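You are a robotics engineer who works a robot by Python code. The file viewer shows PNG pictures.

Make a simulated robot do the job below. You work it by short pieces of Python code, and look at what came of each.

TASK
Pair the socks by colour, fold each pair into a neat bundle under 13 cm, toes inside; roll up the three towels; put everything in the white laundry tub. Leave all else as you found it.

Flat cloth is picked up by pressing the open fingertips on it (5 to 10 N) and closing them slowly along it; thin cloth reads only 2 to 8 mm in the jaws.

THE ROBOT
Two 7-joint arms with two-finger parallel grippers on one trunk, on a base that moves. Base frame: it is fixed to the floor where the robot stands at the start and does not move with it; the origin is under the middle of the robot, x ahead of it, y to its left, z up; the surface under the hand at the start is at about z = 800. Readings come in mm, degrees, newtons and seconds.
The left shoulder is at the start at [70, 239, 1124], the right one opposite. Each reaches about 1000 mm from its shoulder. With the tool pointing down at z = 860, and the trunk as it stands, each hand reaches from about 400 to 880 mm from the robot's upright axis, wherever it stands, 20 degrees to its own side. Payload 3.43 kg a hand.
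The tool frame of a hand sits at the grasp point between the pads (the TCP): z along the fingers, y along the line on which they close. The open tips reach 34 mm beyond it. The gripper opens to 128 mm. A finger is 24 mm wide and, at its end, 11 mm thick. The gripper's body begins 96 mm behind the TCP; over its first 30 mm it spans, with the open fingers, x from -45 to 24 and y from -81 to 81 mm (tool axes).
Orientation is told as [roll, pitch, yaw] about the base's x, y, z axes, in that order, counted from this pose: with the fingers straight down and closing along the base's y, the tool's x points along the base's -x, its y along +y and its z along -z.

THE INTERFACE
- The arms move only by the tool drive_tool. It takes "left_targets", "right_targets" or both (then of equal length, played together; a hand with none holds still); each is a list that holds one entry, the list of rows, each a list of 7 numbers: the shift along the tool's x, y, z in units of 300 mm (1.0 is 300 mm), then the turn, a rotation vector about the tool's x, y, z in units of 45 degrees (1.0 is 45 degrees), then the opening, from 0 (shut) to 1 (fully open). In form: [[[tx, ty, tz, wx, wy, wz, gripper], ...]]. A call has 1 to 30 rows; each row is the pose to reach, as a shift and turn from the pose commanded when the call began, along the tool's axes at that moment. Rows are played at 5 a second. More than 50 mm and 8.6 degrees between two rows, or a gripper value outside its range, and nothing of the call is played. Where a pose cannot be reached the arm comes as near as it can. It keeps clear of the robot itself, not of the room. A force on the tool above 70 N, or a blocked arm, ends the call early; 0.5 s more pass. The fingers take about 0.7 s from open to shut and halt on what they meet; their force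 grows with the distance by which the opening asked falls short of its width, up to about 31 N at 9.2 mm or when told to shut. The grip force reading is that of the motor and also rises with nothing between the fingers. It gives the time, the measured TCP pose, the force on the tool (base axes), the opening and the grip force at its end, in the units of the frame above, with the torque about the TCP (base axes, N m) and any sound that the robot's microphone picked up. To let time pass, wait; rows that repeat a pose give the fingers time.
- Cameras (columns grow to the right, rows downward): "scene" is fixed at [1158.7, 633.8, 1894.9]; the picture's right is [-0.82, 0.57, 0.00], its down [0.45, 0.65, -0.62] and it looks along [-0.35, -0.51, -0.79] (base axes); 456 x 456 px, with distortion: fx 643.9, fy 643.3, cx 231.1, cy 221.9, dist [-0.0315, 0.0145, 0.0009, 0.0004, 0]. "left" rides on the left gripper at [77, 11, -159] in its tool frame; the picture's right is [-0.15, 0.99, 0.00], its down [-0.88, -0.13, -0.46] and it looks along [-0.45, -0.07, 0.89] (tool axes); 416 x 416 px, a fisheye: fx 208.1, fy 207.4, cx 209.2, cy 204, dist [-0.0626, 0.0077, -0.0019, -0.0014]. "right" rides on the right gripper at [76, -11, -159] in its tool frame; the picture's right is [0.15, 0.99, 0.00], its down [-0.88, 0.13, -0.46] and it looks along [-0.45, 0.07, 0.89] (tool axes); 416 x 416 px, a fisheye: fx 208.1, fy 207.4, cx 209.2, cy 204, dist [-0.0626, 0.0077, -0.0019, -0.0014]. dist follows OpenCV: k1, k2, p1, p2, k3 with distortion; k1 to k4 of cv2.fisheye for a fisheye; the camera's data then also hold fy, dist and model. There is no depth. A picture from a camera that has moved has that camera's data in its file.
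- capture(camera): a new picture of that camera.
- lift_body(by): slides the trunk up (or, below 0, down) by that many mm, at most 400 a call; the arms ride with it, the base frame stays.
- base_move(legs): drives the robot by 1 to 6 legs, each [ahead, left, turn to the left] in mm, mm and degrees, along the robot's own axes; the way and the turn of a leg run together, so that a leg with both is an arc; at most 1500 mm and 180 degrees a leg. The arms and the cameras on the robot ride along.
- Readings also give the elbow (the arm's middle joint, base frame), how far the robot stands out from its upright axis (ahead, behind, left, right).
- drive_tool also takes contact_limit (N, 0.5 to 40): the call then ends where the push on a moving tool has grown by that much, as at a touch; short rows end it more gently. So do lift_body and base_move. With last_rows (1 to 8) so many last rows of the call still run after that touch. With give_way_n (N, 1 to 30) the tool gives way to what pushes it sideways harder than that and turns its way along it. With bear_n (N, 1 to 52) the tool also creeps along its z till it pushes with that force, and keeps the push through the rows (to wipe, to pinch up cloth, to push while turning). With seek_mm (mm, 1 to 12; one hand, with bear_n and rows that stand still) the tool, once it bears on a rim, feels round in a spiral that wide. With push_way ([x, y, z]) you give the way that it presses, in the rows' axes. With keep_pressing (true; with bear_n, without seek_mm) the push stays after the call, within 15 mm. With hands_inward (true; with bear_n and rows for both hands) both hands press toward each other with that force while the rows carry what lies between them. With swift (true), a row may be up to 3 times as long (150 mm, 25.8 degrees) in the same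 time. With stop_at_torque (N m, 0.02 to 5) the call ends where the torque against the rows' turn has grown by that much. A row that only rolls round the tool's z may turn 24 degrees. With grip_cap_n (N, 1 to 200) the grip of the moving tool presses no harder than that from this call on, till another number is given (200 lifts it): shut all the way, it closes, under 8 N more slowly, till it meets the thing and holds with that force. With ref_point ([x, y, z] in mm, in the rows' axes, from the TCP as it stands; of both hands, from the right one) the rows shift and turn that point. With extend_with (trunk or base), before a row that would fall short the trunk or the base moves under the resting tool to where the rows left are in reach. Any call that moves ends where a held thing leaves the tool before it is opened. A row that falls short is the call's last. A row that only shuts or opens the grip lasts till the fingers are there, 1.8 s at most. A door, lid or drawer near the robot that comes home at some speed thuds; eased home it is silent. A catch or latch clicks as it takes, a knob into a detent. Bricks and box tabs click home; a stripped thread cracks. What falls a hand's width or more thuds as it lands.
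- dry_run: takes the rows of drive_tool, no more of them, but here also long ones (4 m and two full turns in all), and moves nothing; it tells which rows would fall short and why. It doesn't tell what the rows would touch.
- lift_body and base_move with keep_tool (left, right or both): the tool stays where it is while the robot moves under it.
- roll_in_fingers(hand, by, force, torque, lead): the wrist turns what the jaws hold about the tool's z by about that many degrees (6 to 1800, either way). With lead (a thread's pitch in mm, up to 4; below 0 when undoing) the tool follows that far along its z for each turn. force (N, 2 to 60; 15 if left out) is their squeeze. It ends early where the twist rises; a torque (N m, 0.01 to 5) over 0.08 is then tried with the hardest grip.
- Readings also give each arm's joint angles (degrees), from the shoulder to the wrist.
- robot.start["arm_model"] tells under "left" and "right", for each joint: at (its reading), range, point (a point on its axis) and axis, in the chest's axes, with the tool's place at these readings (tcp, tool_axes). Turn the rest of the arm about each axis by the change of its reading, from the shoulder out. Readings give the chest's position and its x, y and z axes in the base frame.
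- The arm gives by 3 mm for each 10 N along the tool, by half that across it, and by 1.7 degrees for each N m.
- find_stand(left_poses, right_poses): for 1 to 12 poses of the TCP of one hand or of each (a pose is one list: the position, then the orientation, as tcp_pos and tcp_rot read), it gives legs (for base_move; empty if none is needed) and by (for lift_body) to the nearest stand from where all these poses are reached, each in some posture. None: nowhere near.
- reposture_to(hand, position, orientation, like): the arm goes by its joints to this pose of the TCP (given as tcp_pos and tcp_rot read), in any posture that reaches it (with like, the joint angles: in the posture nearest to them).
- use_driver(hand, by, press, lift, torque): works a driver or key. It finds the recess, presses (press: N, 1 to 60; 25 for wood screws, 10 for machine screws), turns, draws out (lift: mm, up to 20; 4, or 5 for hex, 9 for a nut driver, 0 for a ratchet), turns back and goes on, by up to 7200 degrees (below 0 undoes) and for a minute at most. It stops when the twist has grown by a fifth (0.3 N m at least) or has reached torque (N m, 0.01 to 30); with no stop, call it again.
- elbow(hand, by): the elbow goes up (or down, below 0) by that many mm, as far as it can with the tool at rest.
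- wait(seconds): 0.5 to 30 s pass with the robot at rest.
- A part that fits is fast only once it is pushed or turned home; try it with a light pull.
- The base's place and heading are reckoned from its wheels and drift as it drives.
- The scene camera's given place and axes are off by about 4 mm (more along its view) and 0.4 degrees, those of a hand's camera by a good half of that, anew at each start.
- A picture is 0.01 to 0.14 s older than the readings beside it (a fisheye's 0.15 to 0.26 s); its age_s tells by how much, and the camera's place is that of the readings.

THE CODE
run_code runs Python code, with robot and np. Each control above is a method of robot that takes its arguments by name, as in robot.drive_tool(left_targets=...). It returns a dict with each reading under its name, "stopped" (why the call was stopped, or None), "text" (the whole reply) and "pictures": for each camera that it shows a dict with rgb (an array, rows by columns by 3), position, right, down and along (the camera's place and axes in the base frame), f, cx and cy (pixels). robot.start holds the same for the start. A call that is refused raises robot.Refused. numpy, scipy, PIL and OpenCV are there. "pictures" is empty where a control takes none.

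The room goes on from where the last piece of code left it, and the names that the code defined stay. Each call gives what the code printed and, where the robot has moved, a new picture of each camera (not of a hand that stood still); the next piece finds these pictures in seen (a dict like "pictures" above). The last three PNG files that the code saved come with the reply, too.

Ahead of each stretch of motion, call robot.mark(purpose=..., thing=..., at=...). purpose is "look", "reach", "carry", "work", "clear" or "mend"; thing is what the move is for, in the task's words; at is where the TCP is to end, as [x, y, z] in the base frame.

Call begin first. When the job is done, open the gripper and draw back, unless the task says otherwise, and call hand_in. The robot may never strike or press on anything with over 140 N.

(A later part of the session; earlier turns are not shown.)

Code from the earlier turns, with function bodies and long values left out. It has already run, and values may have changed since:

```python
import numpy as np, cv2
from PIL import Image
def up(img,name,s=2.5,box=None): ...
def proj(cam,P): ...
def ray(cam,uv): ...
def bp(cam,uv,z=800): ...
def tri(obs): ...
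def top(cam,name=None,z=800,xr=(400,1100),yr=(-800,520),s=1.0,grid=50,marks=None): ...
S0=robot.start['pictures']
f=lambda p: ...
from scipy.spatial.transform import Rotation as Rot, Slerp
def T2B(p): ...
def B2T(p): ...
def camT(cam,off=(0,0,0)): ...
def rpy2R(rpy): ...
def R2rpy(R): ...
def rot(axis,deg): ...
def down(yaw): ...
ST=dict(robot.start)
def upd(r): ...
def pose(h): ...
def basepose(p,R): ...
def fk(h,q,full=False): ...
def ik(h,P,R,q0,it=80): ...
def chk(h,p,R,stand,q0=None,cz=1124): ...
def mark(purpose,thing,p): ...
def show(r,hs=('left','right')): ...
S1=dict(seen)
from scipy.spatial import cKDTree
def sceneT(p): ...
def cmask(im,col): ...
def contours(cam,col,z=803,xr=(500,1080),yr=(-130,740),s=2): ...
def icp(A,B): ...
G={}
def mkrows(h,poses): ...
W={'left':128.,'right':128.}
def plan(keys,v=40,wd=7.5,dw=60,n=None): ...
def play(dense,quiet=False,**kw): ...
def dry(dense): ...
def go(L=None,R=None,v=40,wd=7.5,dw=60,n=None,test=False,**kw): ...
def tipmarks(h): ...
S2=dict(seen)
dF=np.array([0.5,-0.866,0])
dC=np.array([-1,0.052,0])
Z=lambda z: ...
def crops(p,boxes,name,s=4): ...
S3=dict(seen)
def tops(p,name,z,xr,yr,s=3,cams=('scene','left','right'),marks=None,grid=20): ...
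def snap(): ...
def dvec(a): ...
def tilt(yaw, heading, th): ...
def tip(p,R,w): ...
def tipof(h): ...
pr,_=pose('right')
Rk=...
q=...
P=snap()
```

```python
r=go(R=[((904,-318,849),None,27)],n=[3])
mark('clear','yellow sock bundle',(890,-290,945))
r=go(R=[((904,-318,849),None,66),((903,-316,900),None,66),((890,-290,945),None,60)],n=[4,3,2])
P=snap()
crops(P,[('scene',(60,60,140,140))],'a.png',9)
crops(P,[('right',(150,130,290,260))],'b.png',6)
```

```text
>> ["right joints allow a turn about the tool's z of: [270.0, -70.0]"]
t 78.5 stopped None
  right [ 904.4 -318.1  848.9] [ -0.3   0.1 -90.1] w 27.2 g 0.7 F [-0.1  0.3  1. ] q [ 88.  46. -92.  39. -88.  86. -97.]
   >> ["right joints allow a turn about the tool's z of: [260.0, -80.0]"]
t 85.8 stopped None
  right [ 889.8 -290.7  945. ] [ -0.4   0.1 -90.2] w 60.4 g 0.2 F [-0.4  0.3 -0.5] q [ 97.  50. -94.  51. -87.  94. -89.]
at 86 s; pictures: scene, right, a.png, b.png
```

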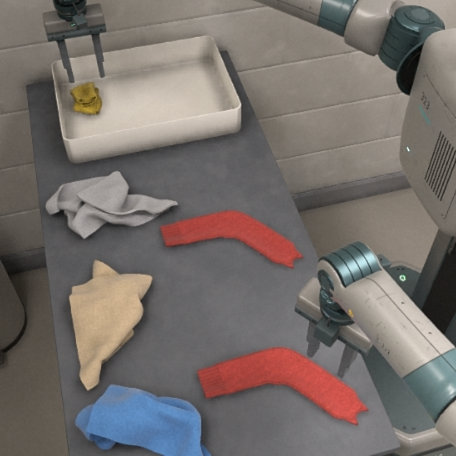

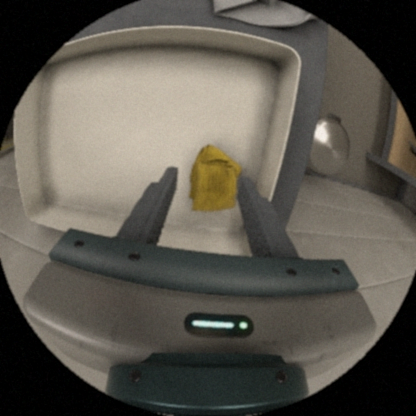

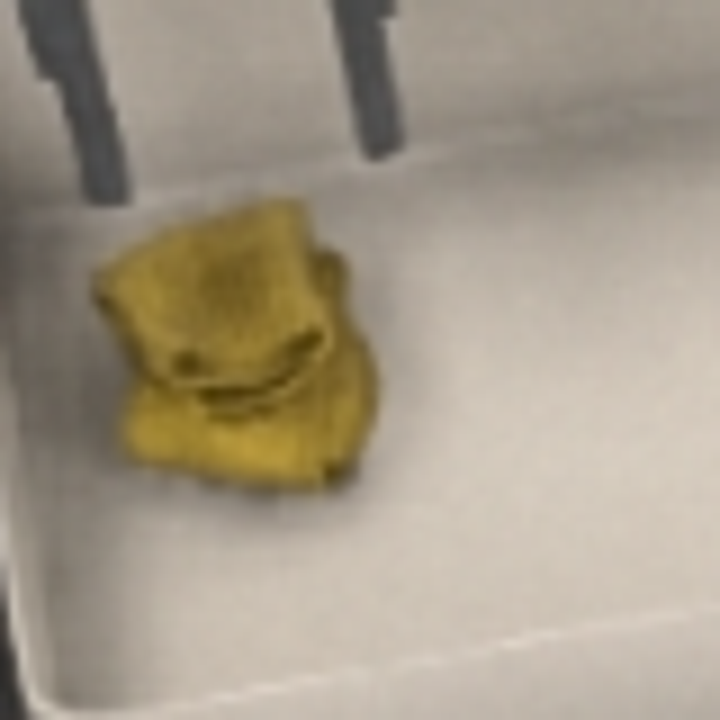

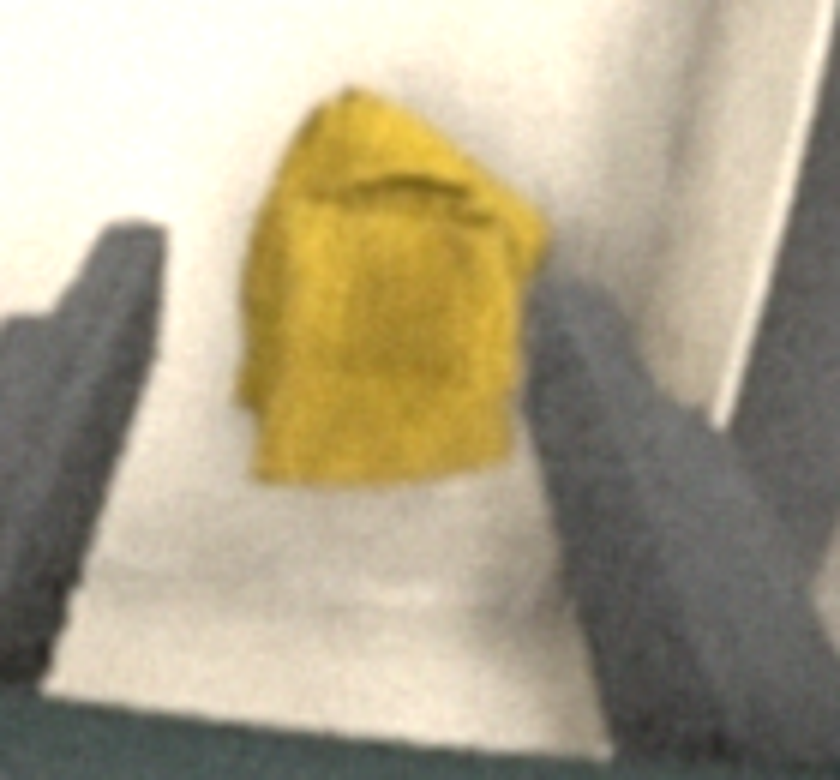

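```python
dFr=rot('z',6.26)@dF; dCr=rot('z',6.26)@dC
notch2=np.r_[G['R2'][0],0]-41*dFr; cuff2=np.r_[G['R2'][1],0]-41*dCr
dF1=rot('z',5.15)@dF; dC1=rot('z',5.15)@dC
notch1=np.r_[G['R1'][0],0]-41*dF1; cuff1=np.r_[G['R1'][1],0]-41*dC1
print(notch2,cuff2,notch1,cuff1)
tops(P,'c.png',804,(520,830),(430,660),3,cams=('scene','left'),marks=[notch2,cuff2])
tops(S2,'a.png',804,(520,830),(90,320),3,cams=('right','left'),marks=[notch1,cuff1])
```

```text
[551.25021934 615.43391802   0.        ] [804.64453049 488.17861296   0.        ] [552.76704614 274.24148014   0.        ] [803.64722029 142.0987043    0.        ]
at 86 s; pictures: c.png, a.png
```

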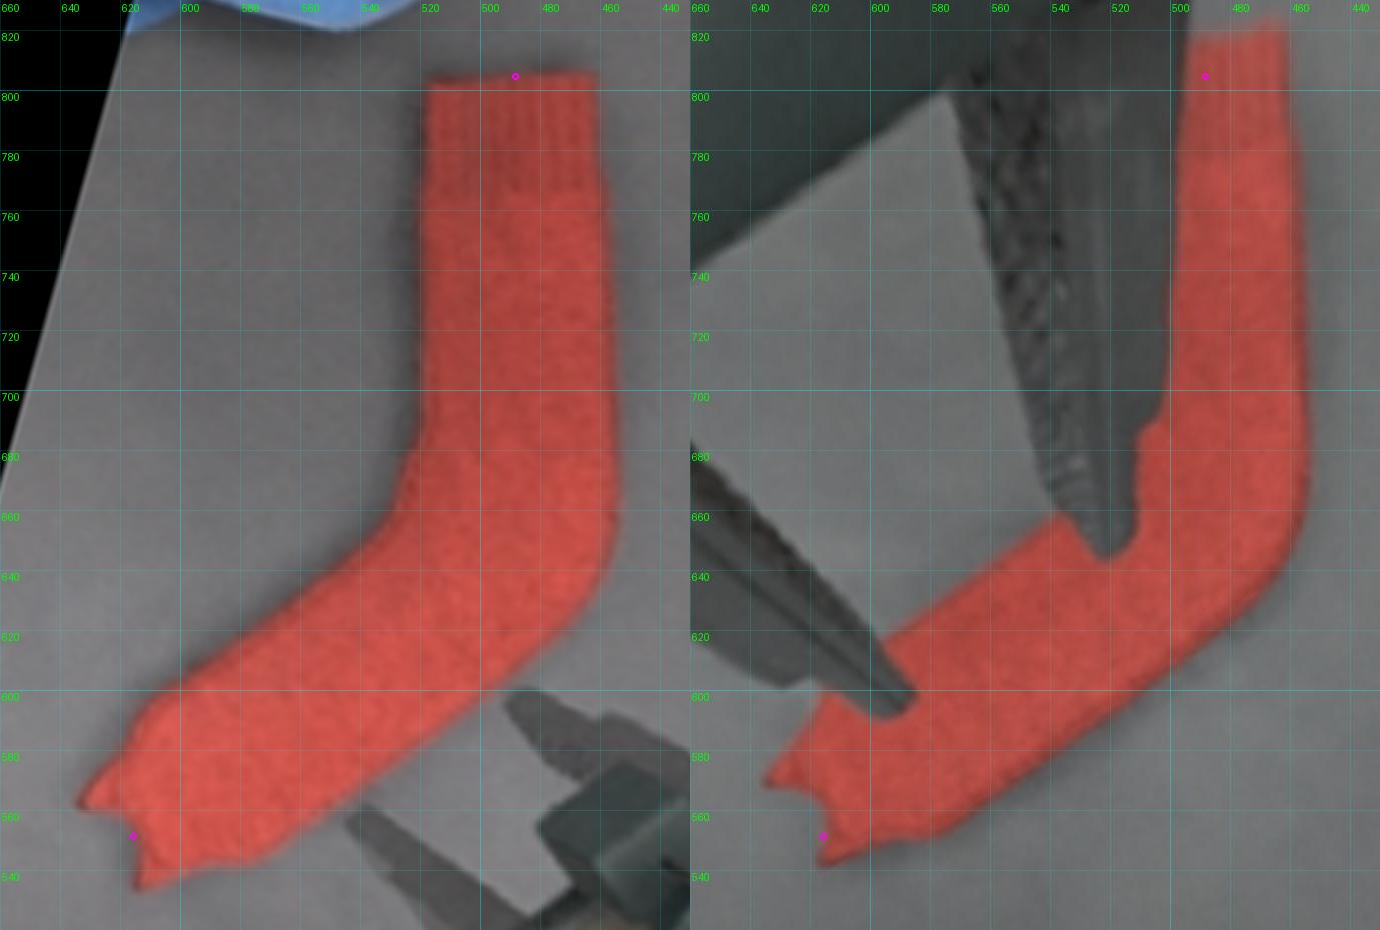

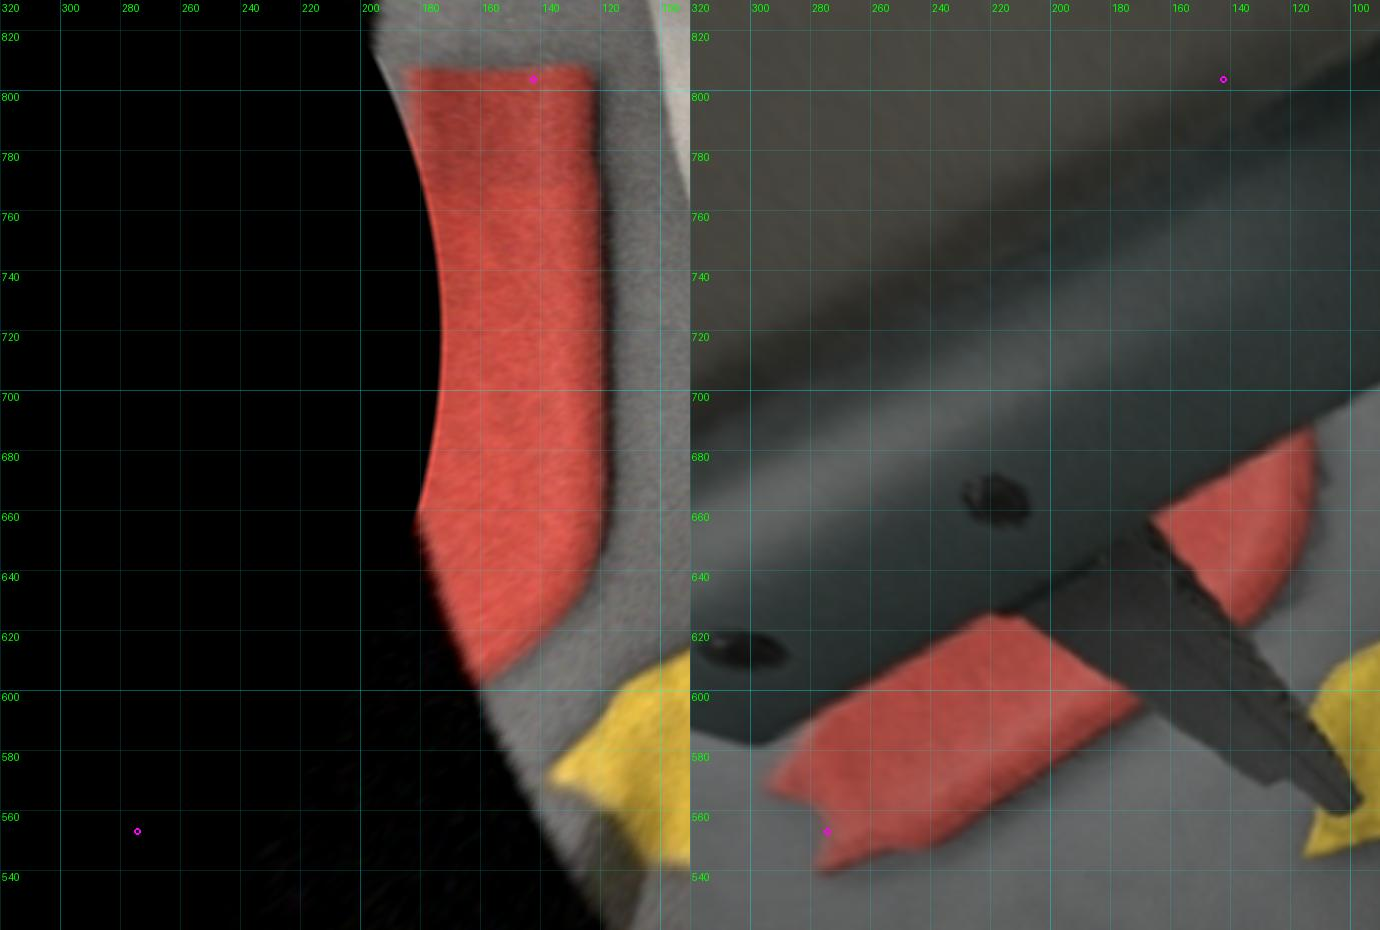

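```python
from scipy.optimize import least_squares
from skimage import measure
```

```text
Traceback (most recent call last):
  File "code39", line 3, in <module>
    from skimage import measure
ModuleNotFoundError: No module named 'skimage'
at 86 s; pictures: none, as the robot has not moved
```

```python
def rededge(cam):
    im=cv2.resize(cam['rgb'].astype(np.float32),None,fx=4,fy=4,interpolation=cv2.INTER_CUBIC)
    im=cv2.GaussianBlur(im,(0,0),2)
    d=im[...,0]-im[...,1]; m0=(d>45)&(im[...,1]<0.62*im[...,0])
    lev=np.median(d[m0])/2
    m=((d>lev)&cv2.dilate(m0.astype(np.uint8),np.ones((13,13))).astype(bool)).astype(np.uint8)
    cs,_=cv2.findContours(m,cv2.RETR_EXTERNAL,cv2.CHAIN_APPROX_NONE)
    pts=np.vstack([c[:,0,:] for c in cs if cv2.contourArea(c)>800]).astype(float)
    return (pts+0.5)/4-0.5
def adj(cam,x):   # x: rotvec (deg, camera axes) + shift (mm, camera axes)
    c=dict(cam); R=np.array([cam['right'],cam['down'],cam['along']]).T
    Rn=R@Rot.from_rotvec(np.radians(x[:3])).as_matrix()
    c['right'],c['down'],c['along']=Rn.T; c['position']=cam['position']+R@x[3:6]; return c
def adjS(cam,x):
    c=adj(cam,x[:6]); Rz=rot('z',x[8]); o=np.array([182,279,0.])
    for k in['right','down','along']: c[k]=Rz@c[k]
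    c['position']=Rz@(c['position']-o)+o+np.array([x[6],x[7],0]); return c
ref_uv=rededge(S0['scene']); refcam=camT(S0['scene'])
views=[]
for nm,Sx in [('S1',S1),('S2',S2),('S3',S3),('P',P)]:
    for k in('left','right'):
        c=camT(Sx[k])
        try: uv=rededge(c)[::6]
        except Exception as e: continue
        if k=='right' and nm=='P': continue
        keep=np.hypot(uv[:,0]-208,uv[:,1]-207)<195
        p=bp(c,uv,803); keep&=(np.linalg.norm(p-c['position'],axis=1)<480)&(uv[:,1]<245)
        views.append((k,c,uv[keep]))
def res(x):
    ref=bp(adjS(refcam,x[12:21]),ref_uv,803)[:,:2]; tr=cKDTree(ref); out=[]
    for k,c,uv in views:
        p=bp(adj(c,x[:6] if k=='left' else x[6:12]),uv,803)[:,:2]
        d,_=tr.query(p); out.append(np.sqrt(np.log1p((d/1.5)**2))*0.4)
    pri=np.r_[x[0:3]/0.3,x[3:6]/2.5,x[6:9]/0.3,x[9:12]/2.5,x[12:15]/0.4,x[15:18]/5,x[18:20]/8,x[20]/0.5]
    return np.r_[np.concatenate(out),pri]
x0=np.zeros(21); x0[19]=-7
sol=least_squares(res,x0,diff_step=None,x_scale=np.r_[[.3]*3,[2.5]*3,[.3]*3,[2.5]*3,[.4]*3,[5]*3,8,8,.5],jac=lambda x:np.array([(res(x+e)-res(x-e))/(2*e.sum()) for e in np.diag(np.r_[[.05]*3,[.3]*3,[.05]*3,[.3]*3,[.02]*3,[.3]*3,.3,.3,.03])]).T,max_nfev=60)
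CAL=sol.x; print(np.round(CAL,2),sol.cost,0.5*(res(x0)**2).sum())
ref=bp(adjS(refcam,CAL[12:21]),ref_uv,803)[:,:2]; tr=cKDTree(ref)
for k,c,uv in views:
    print(k,len(uv),np.round(np.median(tr.query(bp(adj(c,CAL[:6] if k=='left' else CAL[6:12]),uv,803)[:,:2])[0]),2))
def cam(p,k):
    c=camT(p[k])
    return adjS(c,CAL[12:21]) if k=='scene' else adj(c,CAL[:6] if k=='left' else CAL[6:12])
def tops(p,name,z,xr,yr,s=3,cams=('scene','left','right'),marks=None,grid=20):
    ims=[]
    for k in cams:
        c=cam(p,k)
        if k=='right': c['rgb']=np.clip(c['rgb']*1.25,0,255).astype(np.uint8)
        top(c,'_t.jpg',z,xr,yr,s,grid=grid,marks=marks); ims.append(Image.open('_t.jpg').copy())
    I=Image.new('RGB',(sum(i.width for i in ims),ims[0].height)); x=0
    for i in ims: I.paste(i,(x,0)); x+=i.width
    I.save(name)
tops(P,'c.png',803,(520,830),(430,660),3,cams=('scene','left'),marks=[notch2,cuff2])
tops(S0,'a.png',803,(520,830),(90,320),3,cams=('scene',),marks=[notch1,cuff1])
```

```text
numpy/_core/fromnumeric.py:3860: RuntimeWarning: Mean of empty slice.
  return _methods._mean(a, axis=axis, dtype=dtype,
numpy/_core/_methods.py:144: RuntimeWarning: invalid value encountered in divide
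  ret = ret.dtype.type(ret / rcount)
[-0.03  0.43  0.29  1.79 -3.02  3.09 -0.06  0.1   0.09  0.05  0.42  6.69
 -0.06 -0.16  0.17  1.05  0.54 -2.67 -0.6  -2.96 -0.29] 99.37813223904482 298.75790493773354
left 177 0.36
right 131 0.43
left 140 1.13
right 119 0.35
left 366 0.89
right 234 0.4
left 318 0.64
at 86 s; pictures: c.png, a.png
```

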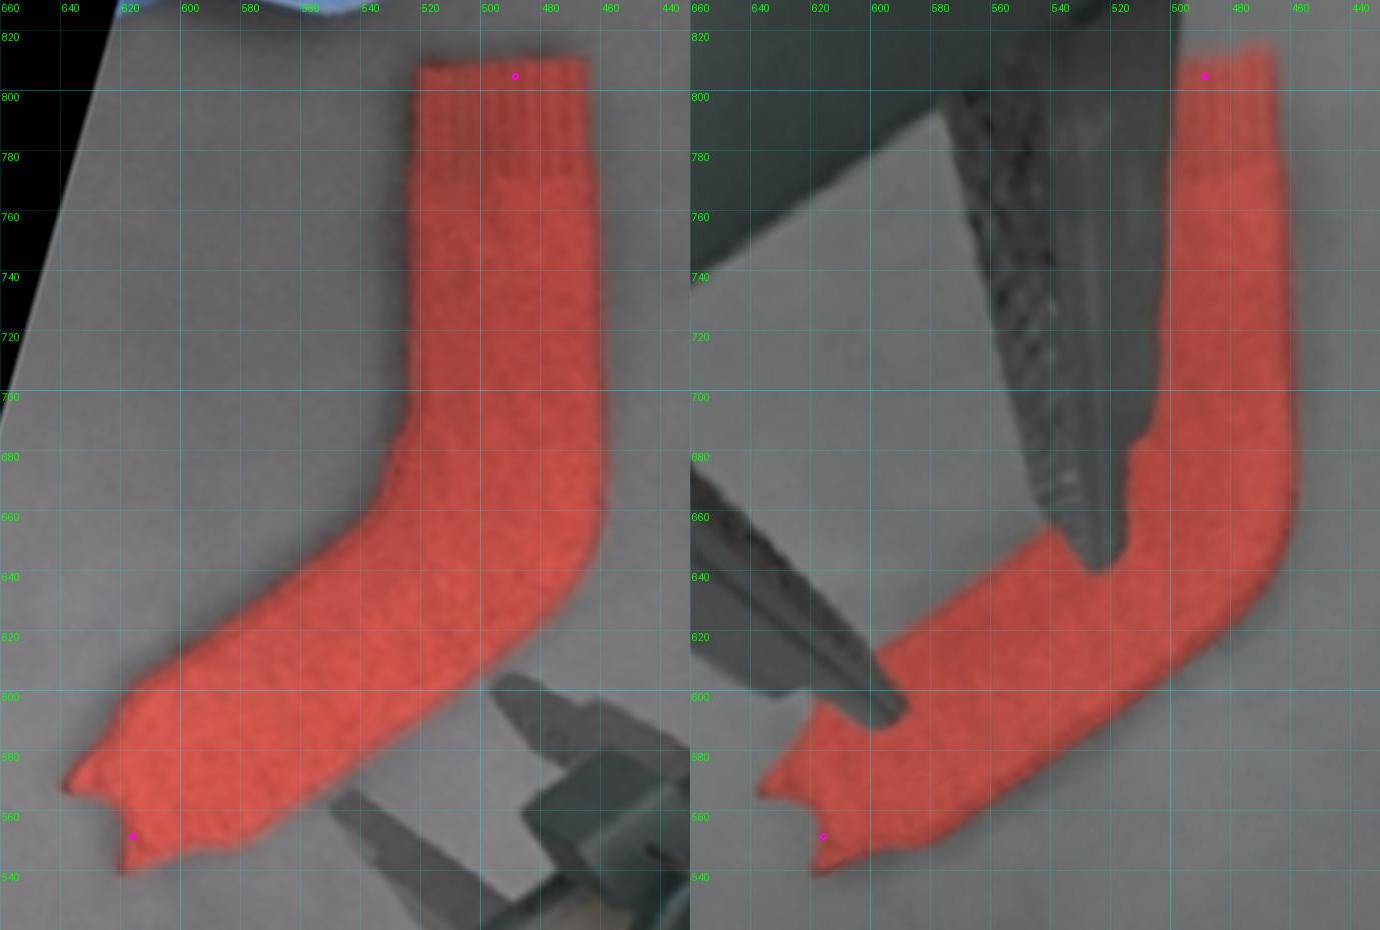

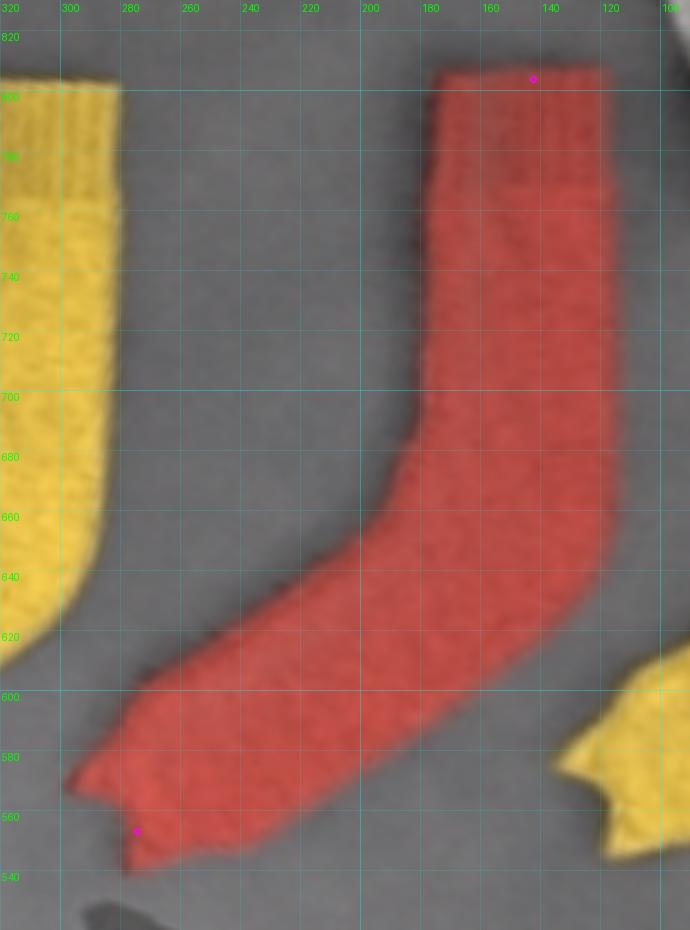

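```python
notch2=np.array([559,619,0.]); cuff2=np.array([809.5,493,0.]); notch1=np.array([559,278,0.]); cuff1=np.array([807,146,0.])
a=notch2+8*dFr; b=cuff2+12.5*dCr
RL=lambda th,d=0:tilt(36.3+d,126.3+d,th); RR=lambda th,d=0:tilt(-86.7+d,3.3+d,th)
Lk=[((598,554,925),down(36),50),((585,580,905),down(36),42),tip(a+Z(835),RL(2),36),tip(a+Z(807),RL(2),36)]
Rk=[((868,-100,955),down(-90),55),((820,300,925),down(-88),42),tip(b+Z(835)+[1,-12,0],RR(2),35),tip(b+Z(807),RR(2),35)]
go(Lk,Rk,v=[42,45,38,14],test=True)
```

```text
21 rows; every row is in reach
at 86 s; pictures: scene
```

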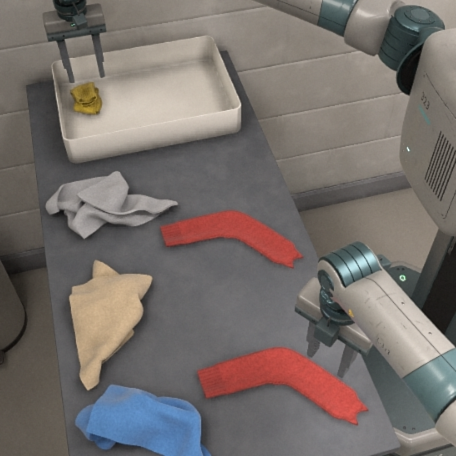

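```python
mark('reach','red sock',b+Z(838))
r=go(Lk,Rk,v=[42,45,38,14])
tl=tipof('left'); tr_=tipof('right')
r=go([tip(tl,RL(2),36),tip(tl+8*dFr,RL(3),19),tip(tl+16*dFr,RL(6),0),(None,None,0)],
     [tip(tr_,RR(2),35),tip(tr_+8*dCr,RR(3),19),tip(tr_+16*dCr,RR(6),0),(None,None,0)],n=[4,3,3,1],bear_n=6)
P=snap()
crops(P,[('scene',(180,320,390,440))],'a.png',5)
crops(P,[('right',(30,30,290,230)),('left',(70,110,290,290))],'b.png',3.3)
```

```text
>> ["left joints allow a turn about the tool's z of: [280.0, -60.0]", "right joints allow a turn about the tool's z of: [200.0, -140.0]"]
t 91.4 stopped None
  left [562.3 615.  840.4] [-2.1  0.2 36.4] w 35.6 g 0.0 F [ 0.5 -0.   0.2] q [ 101.   73. -113.  143.   82.  -78.  107.]
  right [797.5 492.7 842.1] [ -2.   -0.1 -86.5] w 34.4 g 0.0 F [-0.3  0.8 -0.3] q [ 89. -16. -96.  55. -86.  86. -24.]
   >> ["left joints allow a turn about the tool's z of: [280.0, -60.0]", "right joints allow a turn about the tool's z of: [200.0, -140.0]"]
t 93.9 stopped None
  left [570.5 603.3 836.1] [-6.  -0.2 36.3] w 2.8 g 29.2 F [0.1 0.7 4.1] q [ 100.   73. -112.  143.   79.  -74.  108.]
  right [784.3 491.6 835.6] [ -5.7   0.2 -86.9] w 3.2 g 30.7 F [1.6 1.5 5.8] q [ 87. -16. -95.  54. -84.  87. -24.]
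at 94 s; pictures: scene, right, left, a.png, b.png
```

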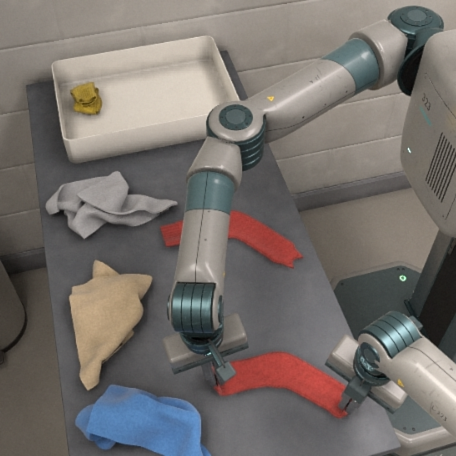

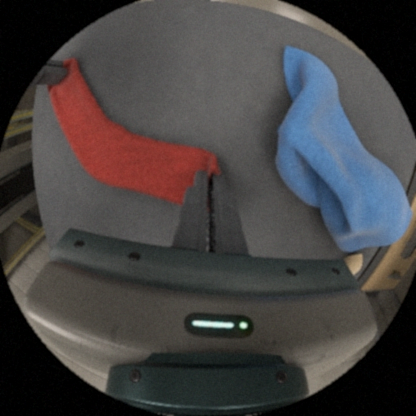

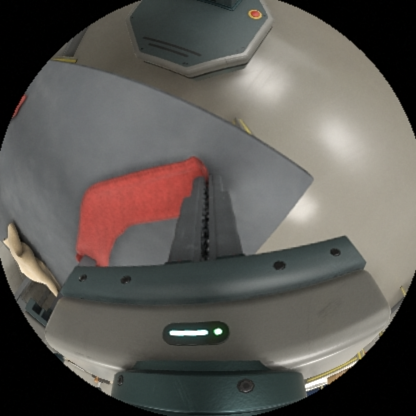

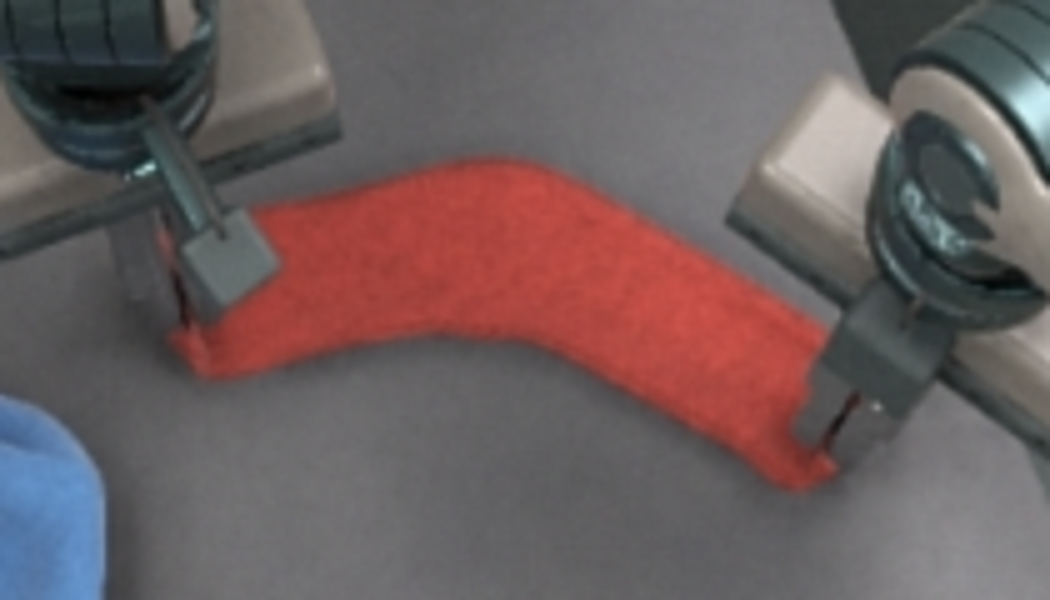

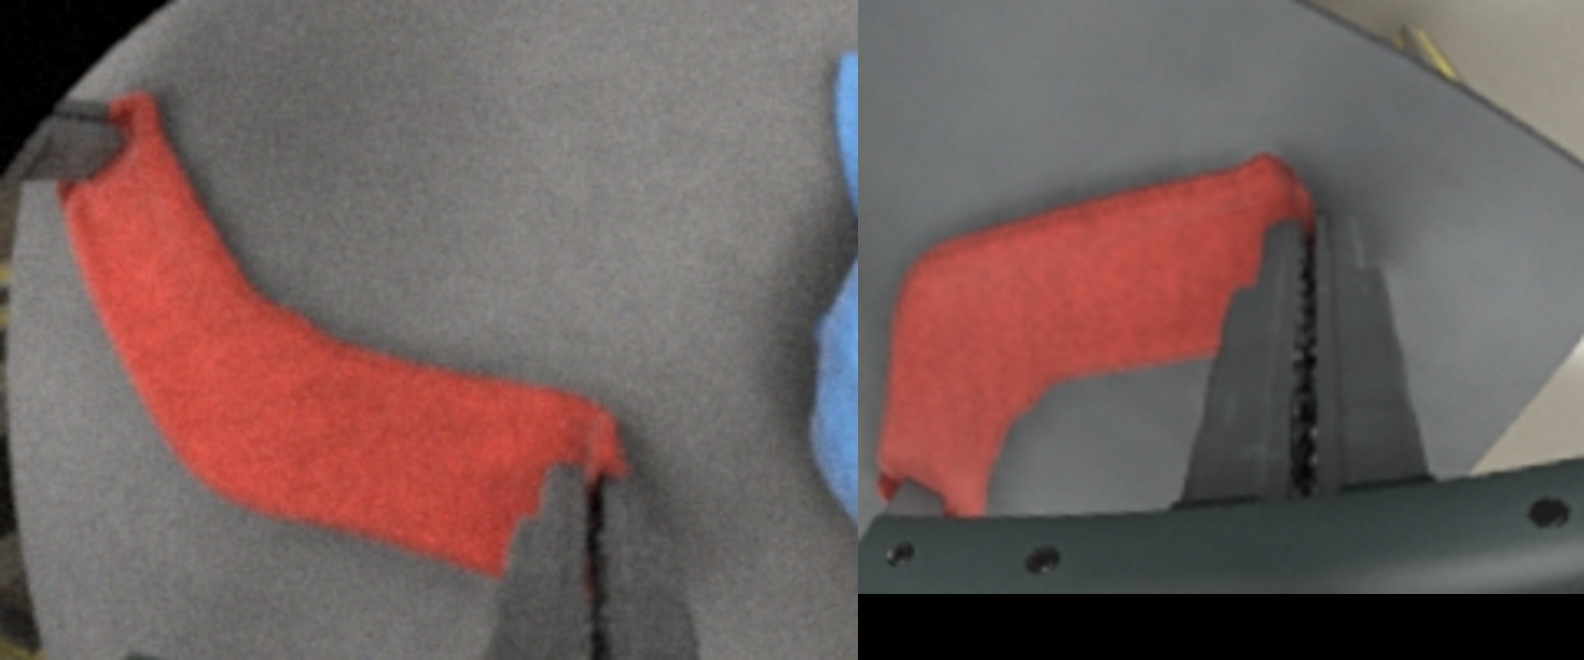

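```python
S4=dict(P)
tl=tipof('left'); tr_=tipof('right')
TL=tl+(notch1-notch2); TR=tr_+(cuff1-cuff2); TL[2]=TR[2]=809
mark('carry','red sock',TR+Z(34))
hd=np.array([-0.42,-0.9,0]); d=-1.1
Lk=[tip(tl+[3,-15,60],RL(6),0),tip(tl+[0,-130,100],RL(6),0),tip(TL+[-8,30,92],RL(6,d),0),tip(TL+20*hd+Z(58),RL(6,d),0),tip(TL+12*hd+Z(26),RL(6,d),0),tip(TL,RL(6,d),0)]
Rk=[tip(tr_+[3,-15,60],RR(6),0),tip(tr_+[0,-130,100],RR(6),0),tip(TR+[-8,30,92],RR(6,d),0),tip(TR+20*hd+Z(58),RR(6,d),0),tip(TR+12*hd+Z(26),RR(6,d),0),tip(TR,RR(6,d),0)]
go(Lk,Rk,v=[25,38,38,22,14,11],test=True)
r=go(Lk,Rk,v=[25,38,38,22,14,11])
mark('clear','red sock',TR+Z(55))
r=go([tip(TL-18*dF1+Z(2),RL(3,d),42),tip(TL-8*dF1+Z(22),RL(0,d),56)],[tip(TR-18*dC1+Z(2),RR(3,d),42),tip(TR-18*dC1+Z(28),RR(0,d),42)],n=[4,2])
P=snap()
crops(P,[('scene',(140,180,330,290))],'a.png',6)
crops(P,[('right',(30,30,290,230)),('left',(70,110,290,290))],'b.png',3.3)
tops(P,'c.png',806,(520,830),(90,320),3,cams=('left','right'),marks=tipmarks('left')+tipmarks('right'))
```

```text
19 rows; left hand would fall short: row 4, 5, 6, 7 (row 4: joint 4 at its end (1 is at the shoulder); short by 12.0 mm and 0.0 degrees; another posture of the arm reaches the last pose; with extend_with the robot looks for a place from which the rows are in reach)
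   >> ['left hand out of reach, approached as far as the arm can: row 4 (row 4: joint 4 at its end (1 is at the shoulder); short by 12.0 mm and 0.0 degrees)', "left joints allow a turn about the tool's z of: [280.0, -50.0]", "right joints allow a turn about the tool's z of: [200.0, -150.0]"]
t 96.2 stopped None
  left [575.4 561.1 912.5] [-6.   0.4 36.4] w 2.8 g 28.8 F [-0.2  0.2 -0.3] q [ 108.   66. -106.  144.   93.  -79.  114.]
  right [786.3 440.3 916.8] [ -6.3  -0.2 -86.4] w 3.2 g 30.9 F [-0.7  0.2  0.1] q [ 94.  -8. -91.  64. -80.  92. -22.]
   >> ['left hand out of reach, approached as far as the arm can: row 1 (row 1: joint 4 at its end (1 is at the shoulder); short by 32.0 mm and 0.0 degrees)', "left joints allow a turn about the tool's z of: [280.0, -50.0]", "right joints allow a turn about the tool's z of: [220.0, -150.0]"]
t 97.6 stopped None
  left [576.5 551.2 908.9] [-5.9  0.5 36.3] w 3.4 g 0.1 F [0.  0.2 0.3] q [ 108.   64. -106.  144.   92.  -78.  116.]
  right [788.3 396.6 901.1] [ -5.7   0.1 -86.9] w 2.6 g 0.0 F [-0.2  0.7 -0.5] q [ 93.  -1. -92.  72. -82.  91. -20.]
at 98 s; pictures: scene, right, left, a.png, b.png, c.png
```

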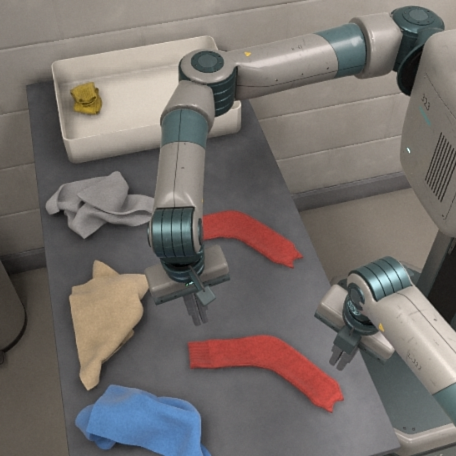

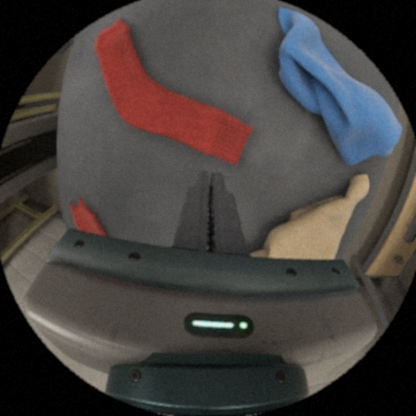

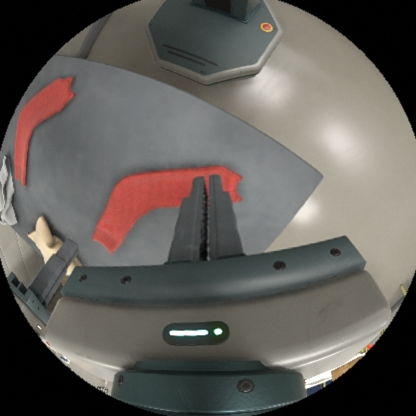

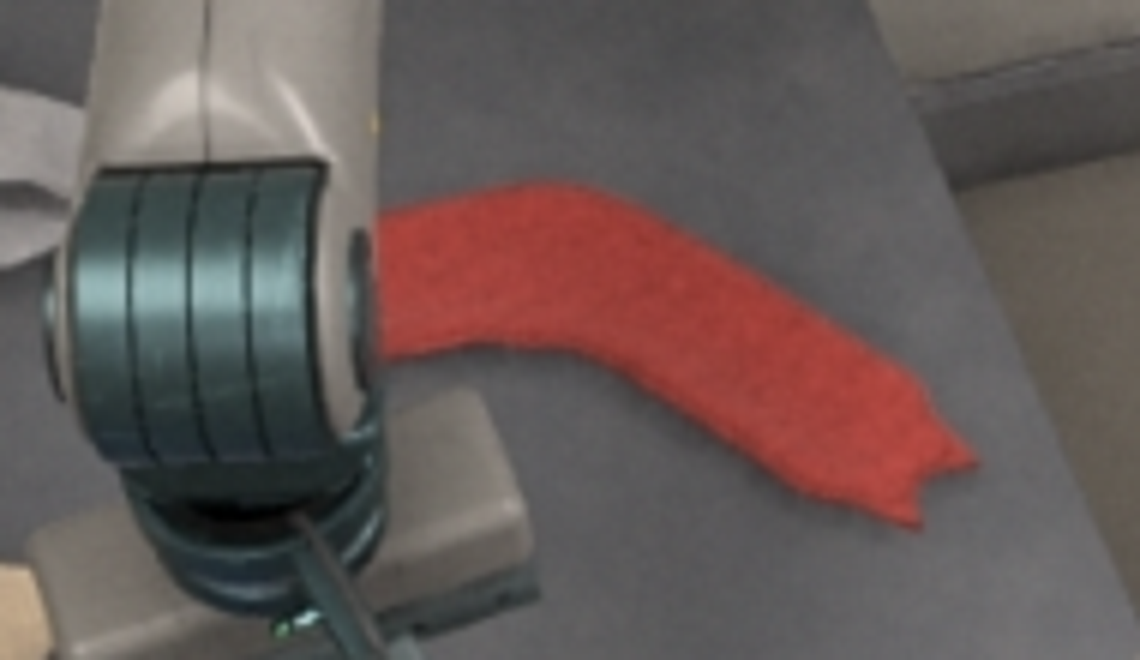

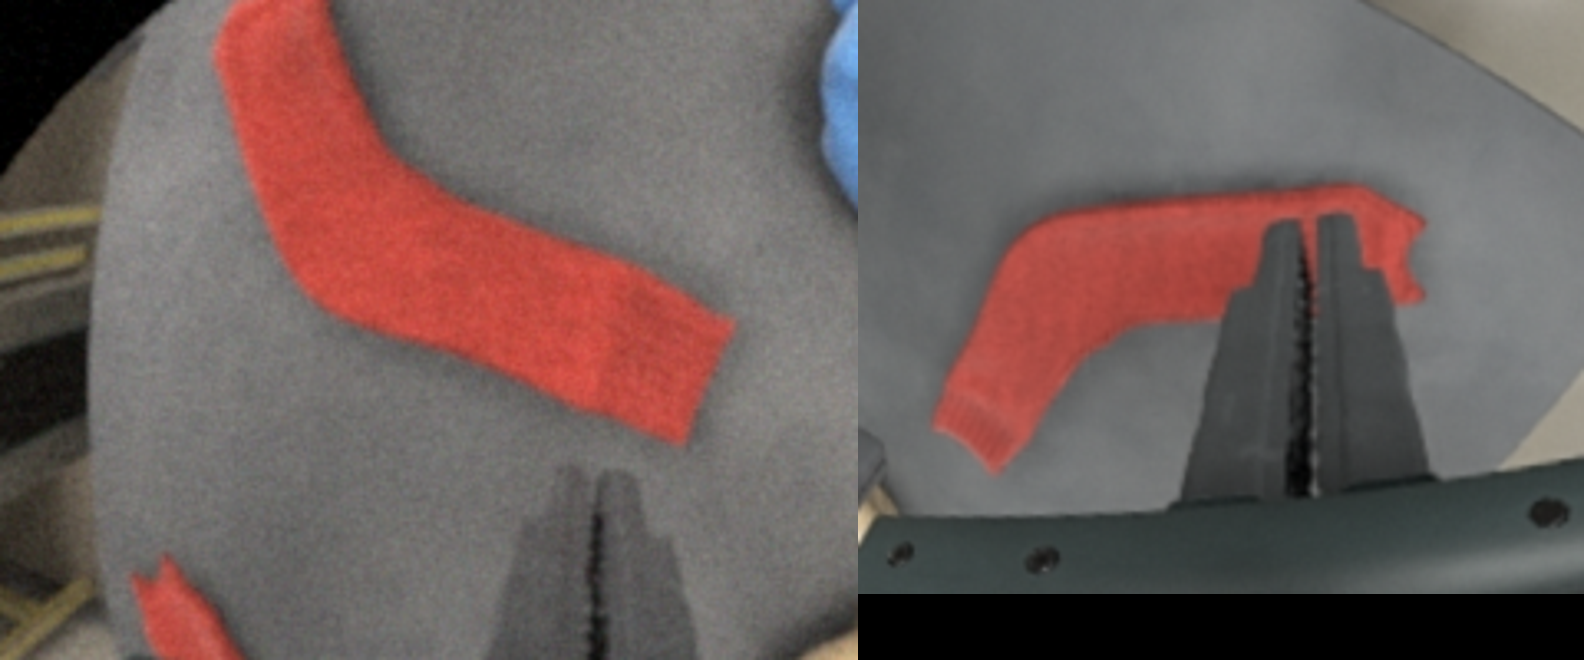

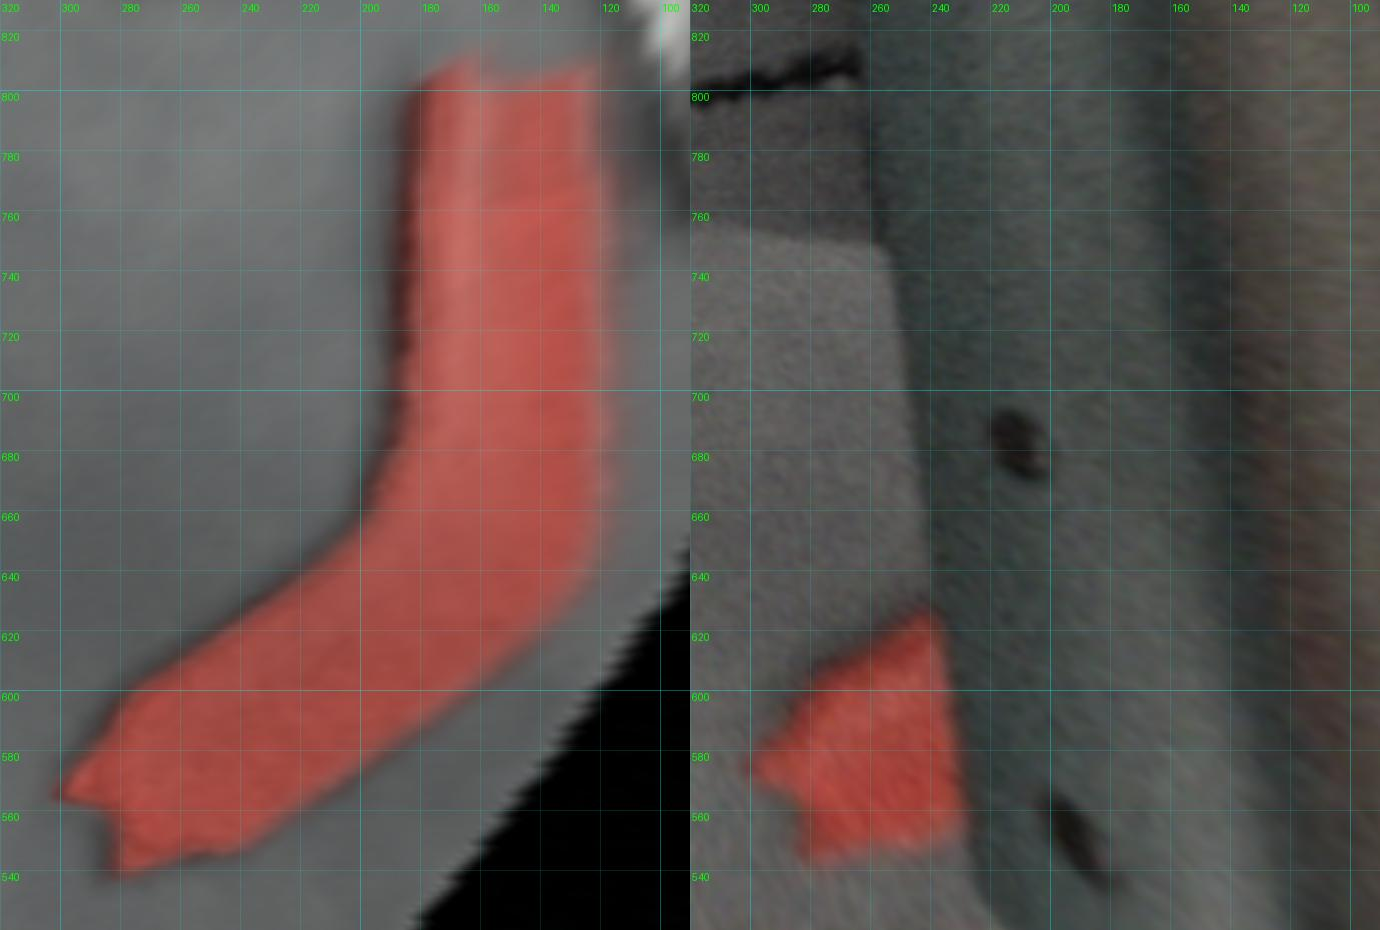

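```python
class Halt(Exception): pass
def dry(dense,verbose=True):
    hs=list(dense); N=len(dense[hs[0]]); idx=np.unique(np.linspace(0,N-1,min(N,30)).round().astype(int))
    r=robot.dry_run(**{h+'_targets':[mkrows(h,[dense[h][i] for i in idx])] for h in hs})
    ok='every row is in reach' in r['text']
    if verbose or not ok: print(N,'rows;',r['text'][:900])
    return ok
def play(dense,quiet=False,soft=False,**kw):
    hs=list(dense); N=len(dense[hs[0]]); nc=int(np.ceil(N/30)); b=np.linspace(0,N,nc+1).round().astype(int)
    for i in range(nc):
        a={h+'_targets':[mkrows(h,dense[h][b[i]:b[i+1]])] for h in hs}
        r=upd(robot.drive_tool(**a,**kw))
        for h in hs: W[h]=float(dense[h][b[i+1]-1][2])
        extra=[l for l in r['text'].split('\n') if not l.startswith(('left_','right_','time_s','trunk','robot x','stands','chest','left joints','right joints'))]
        if extra: print('   >>',extra)
        bad=r['stopped'] or any('out of reach' in l or 'short' in l for l in extra)
        if bad:
            for h in hs:
                if ST[h+'_grasp_force']<5: W[h]=ST[h+'_gripper_width']
            show(r,hs)
            if soft: return r
            raise Halt(str(r['stopped']))
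    if not quiet: show(r,hs)
    return r
def go(L=None,R=None,v=40,wd=7.5,dw=60,n=None,test=False,**kw):
    keys={h:k for h,k in(('left',L),('right',R)) if k}
    d=plan(keys,v,wd,dw,n)
    if test: return dry(d)
    if not dry(d,False): raise Halt('dry run')
    return play(d,**kw)
W['left']=3.4; W['right']=2.6
tops(P,'c.png',803,(520,860),(380,640),2.6,cams=('scene','right'))
```

```text
at 98 s; pictures: c.png
```

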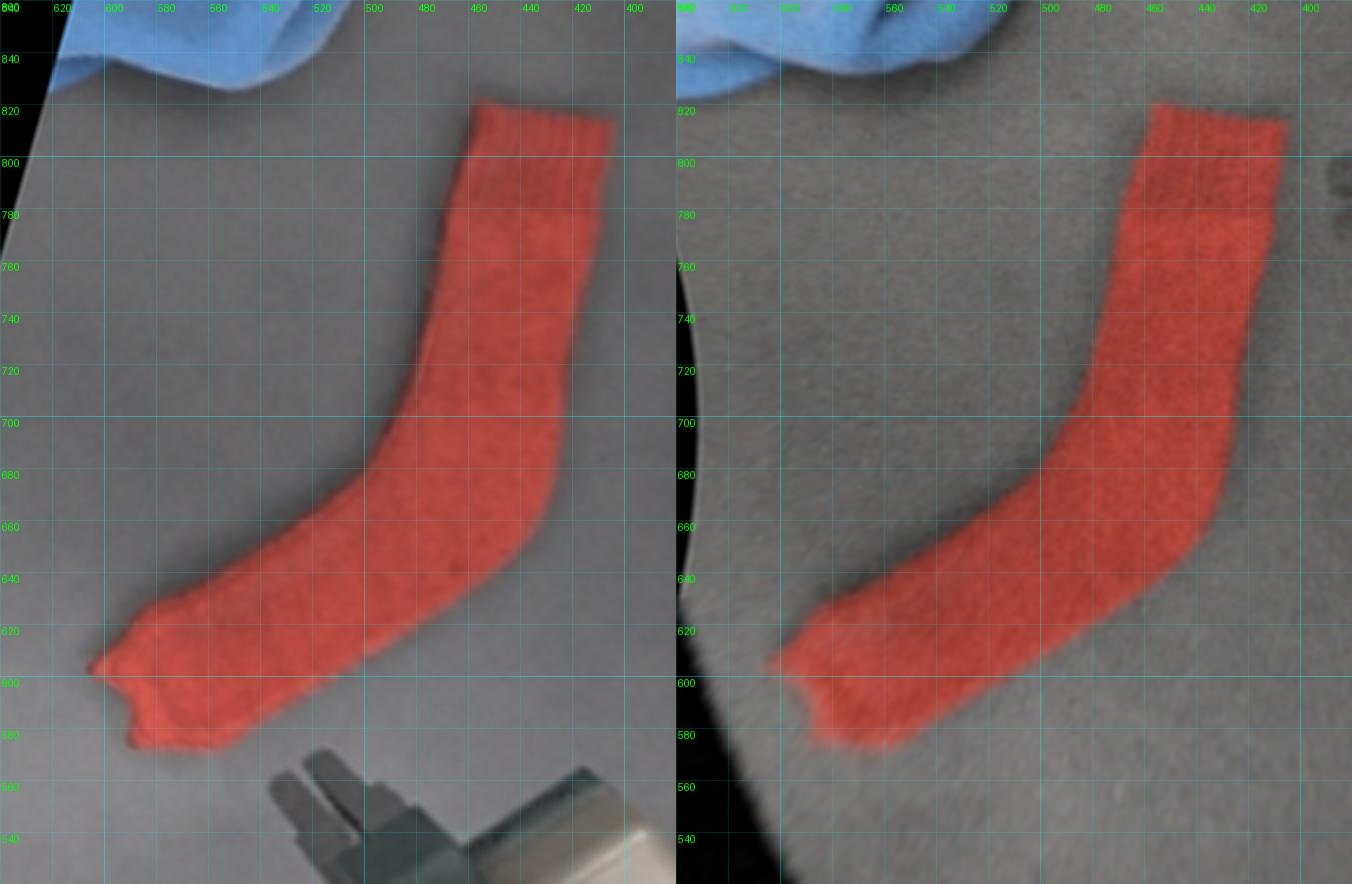

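```python
dFn=dvec(-57.5); dCn=dvec(171)
a=np.array([588,590,0.])+9*dFn; b=np.array([817,432,0.])+12.5*dCn
RLy=lambda yaw,th:tilt(yaw,yaw+90,th); RRy=lambda yaw,th:tilt(yaw,yaw+90,th)
mark('mend','red sock',b+Z(838))
r=go([tip(a+Z(838),RLy(32.5,2),36),tip(a+Z(807),RLy(32.5,2),36)],[tip(b+Z(838),RRy(-99,2),35),tip(b+Z(807),RRy(-99,2),35)],v=[25,14])
tl=tipof('left'); tr_=tipof('right')
r=go([tip(tl,RLy(32.5,2),36),tip(tl+8*dFn,RLy(32.5,3),19),tip(tl+16*dFn,RLy(32.5,6),0),(None,None,0)],
     [tip(tr_,RRy(-99,2),35),tip(tr_+8*dCn,RRy(-99,3),19),tip(tr_+16*dCn,RRy(-99,6),0),(None,None,0)],n=[4,3,3,1],bear_n=6)
P=snap()
crops(P,[('right',(30,30,290,230)),('left',(70,110,290,290))],'b.png',3.3)
tl=tipof('left'); tr_=tipof('right')
TL=notch1+25*dF1+Z(809); TR=cuff1+28.5*dC1+Z(809)
Lk=[tip(tl+[8,-15,55],RLy(32.5,6),0),tip(tl+[12,-130,92],RLy(33,6),0),tip(TL+[-2,40,88],RLy(35.2,6),0),tip(TL+20*hd+Z(58),RLy(35.2,6),0),tip(TL+12*hd+Z(26),RLy(35.2,6),0),tip(TL,RLy(35.2,6),0)]
Rk=[tip(tr_+[8,-15,55],RRy(-98,6),0),tip(tr_+[16,-125,92],RRy(-94,6),0),tip(TR+[-2,40,88],RRy(-88,6),0),tip(TR+20*hd+Z(58),RRy(-87.8,6),0),tip(TR+12*hd+Z(26),RRy(-87.8,6),0),tip(TR,RRy(-87.8,6),0)]
go(Lk,Rk,v=[25,38,38,22,14,11],test=True)
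```

```text
t 99.2 stopped None
  left [591.9 583.8 841.1] [-1.8 -0.1 32.8] w 36.4 g 0.0 F [-0.4 -0.4 -0.3] q [  99.   65. -110.  140.   82.  -78.  107.]
  right [805.6 434.2 840.8] [ -2.   -0.3 -98.6] w 34.6 g 0.1 F [-0.2  0.3  0.1] q [ 89.  -7. -96.  65. -87.  85. -10.]
t 101.8 stopped None
  left [599.4 572.6 836.1] [-5.9  0.1 32.3] w 3.0 g 29.9 F [-0.4  1.1  5.1] q [  98.   66. -110.  139.   80.  -74.  106.]
  right [792.2 435.6 835.6] [ -5.9   0.2 -99.2] w 3.4 g 30.8 F [ 1.6 -0.3  6.1] q [ 88.  -7. -95.  65. -85.  86. -10.]
18 rows; every row is in reach
at 102 s; pictures: scene, right, left, b.png
```

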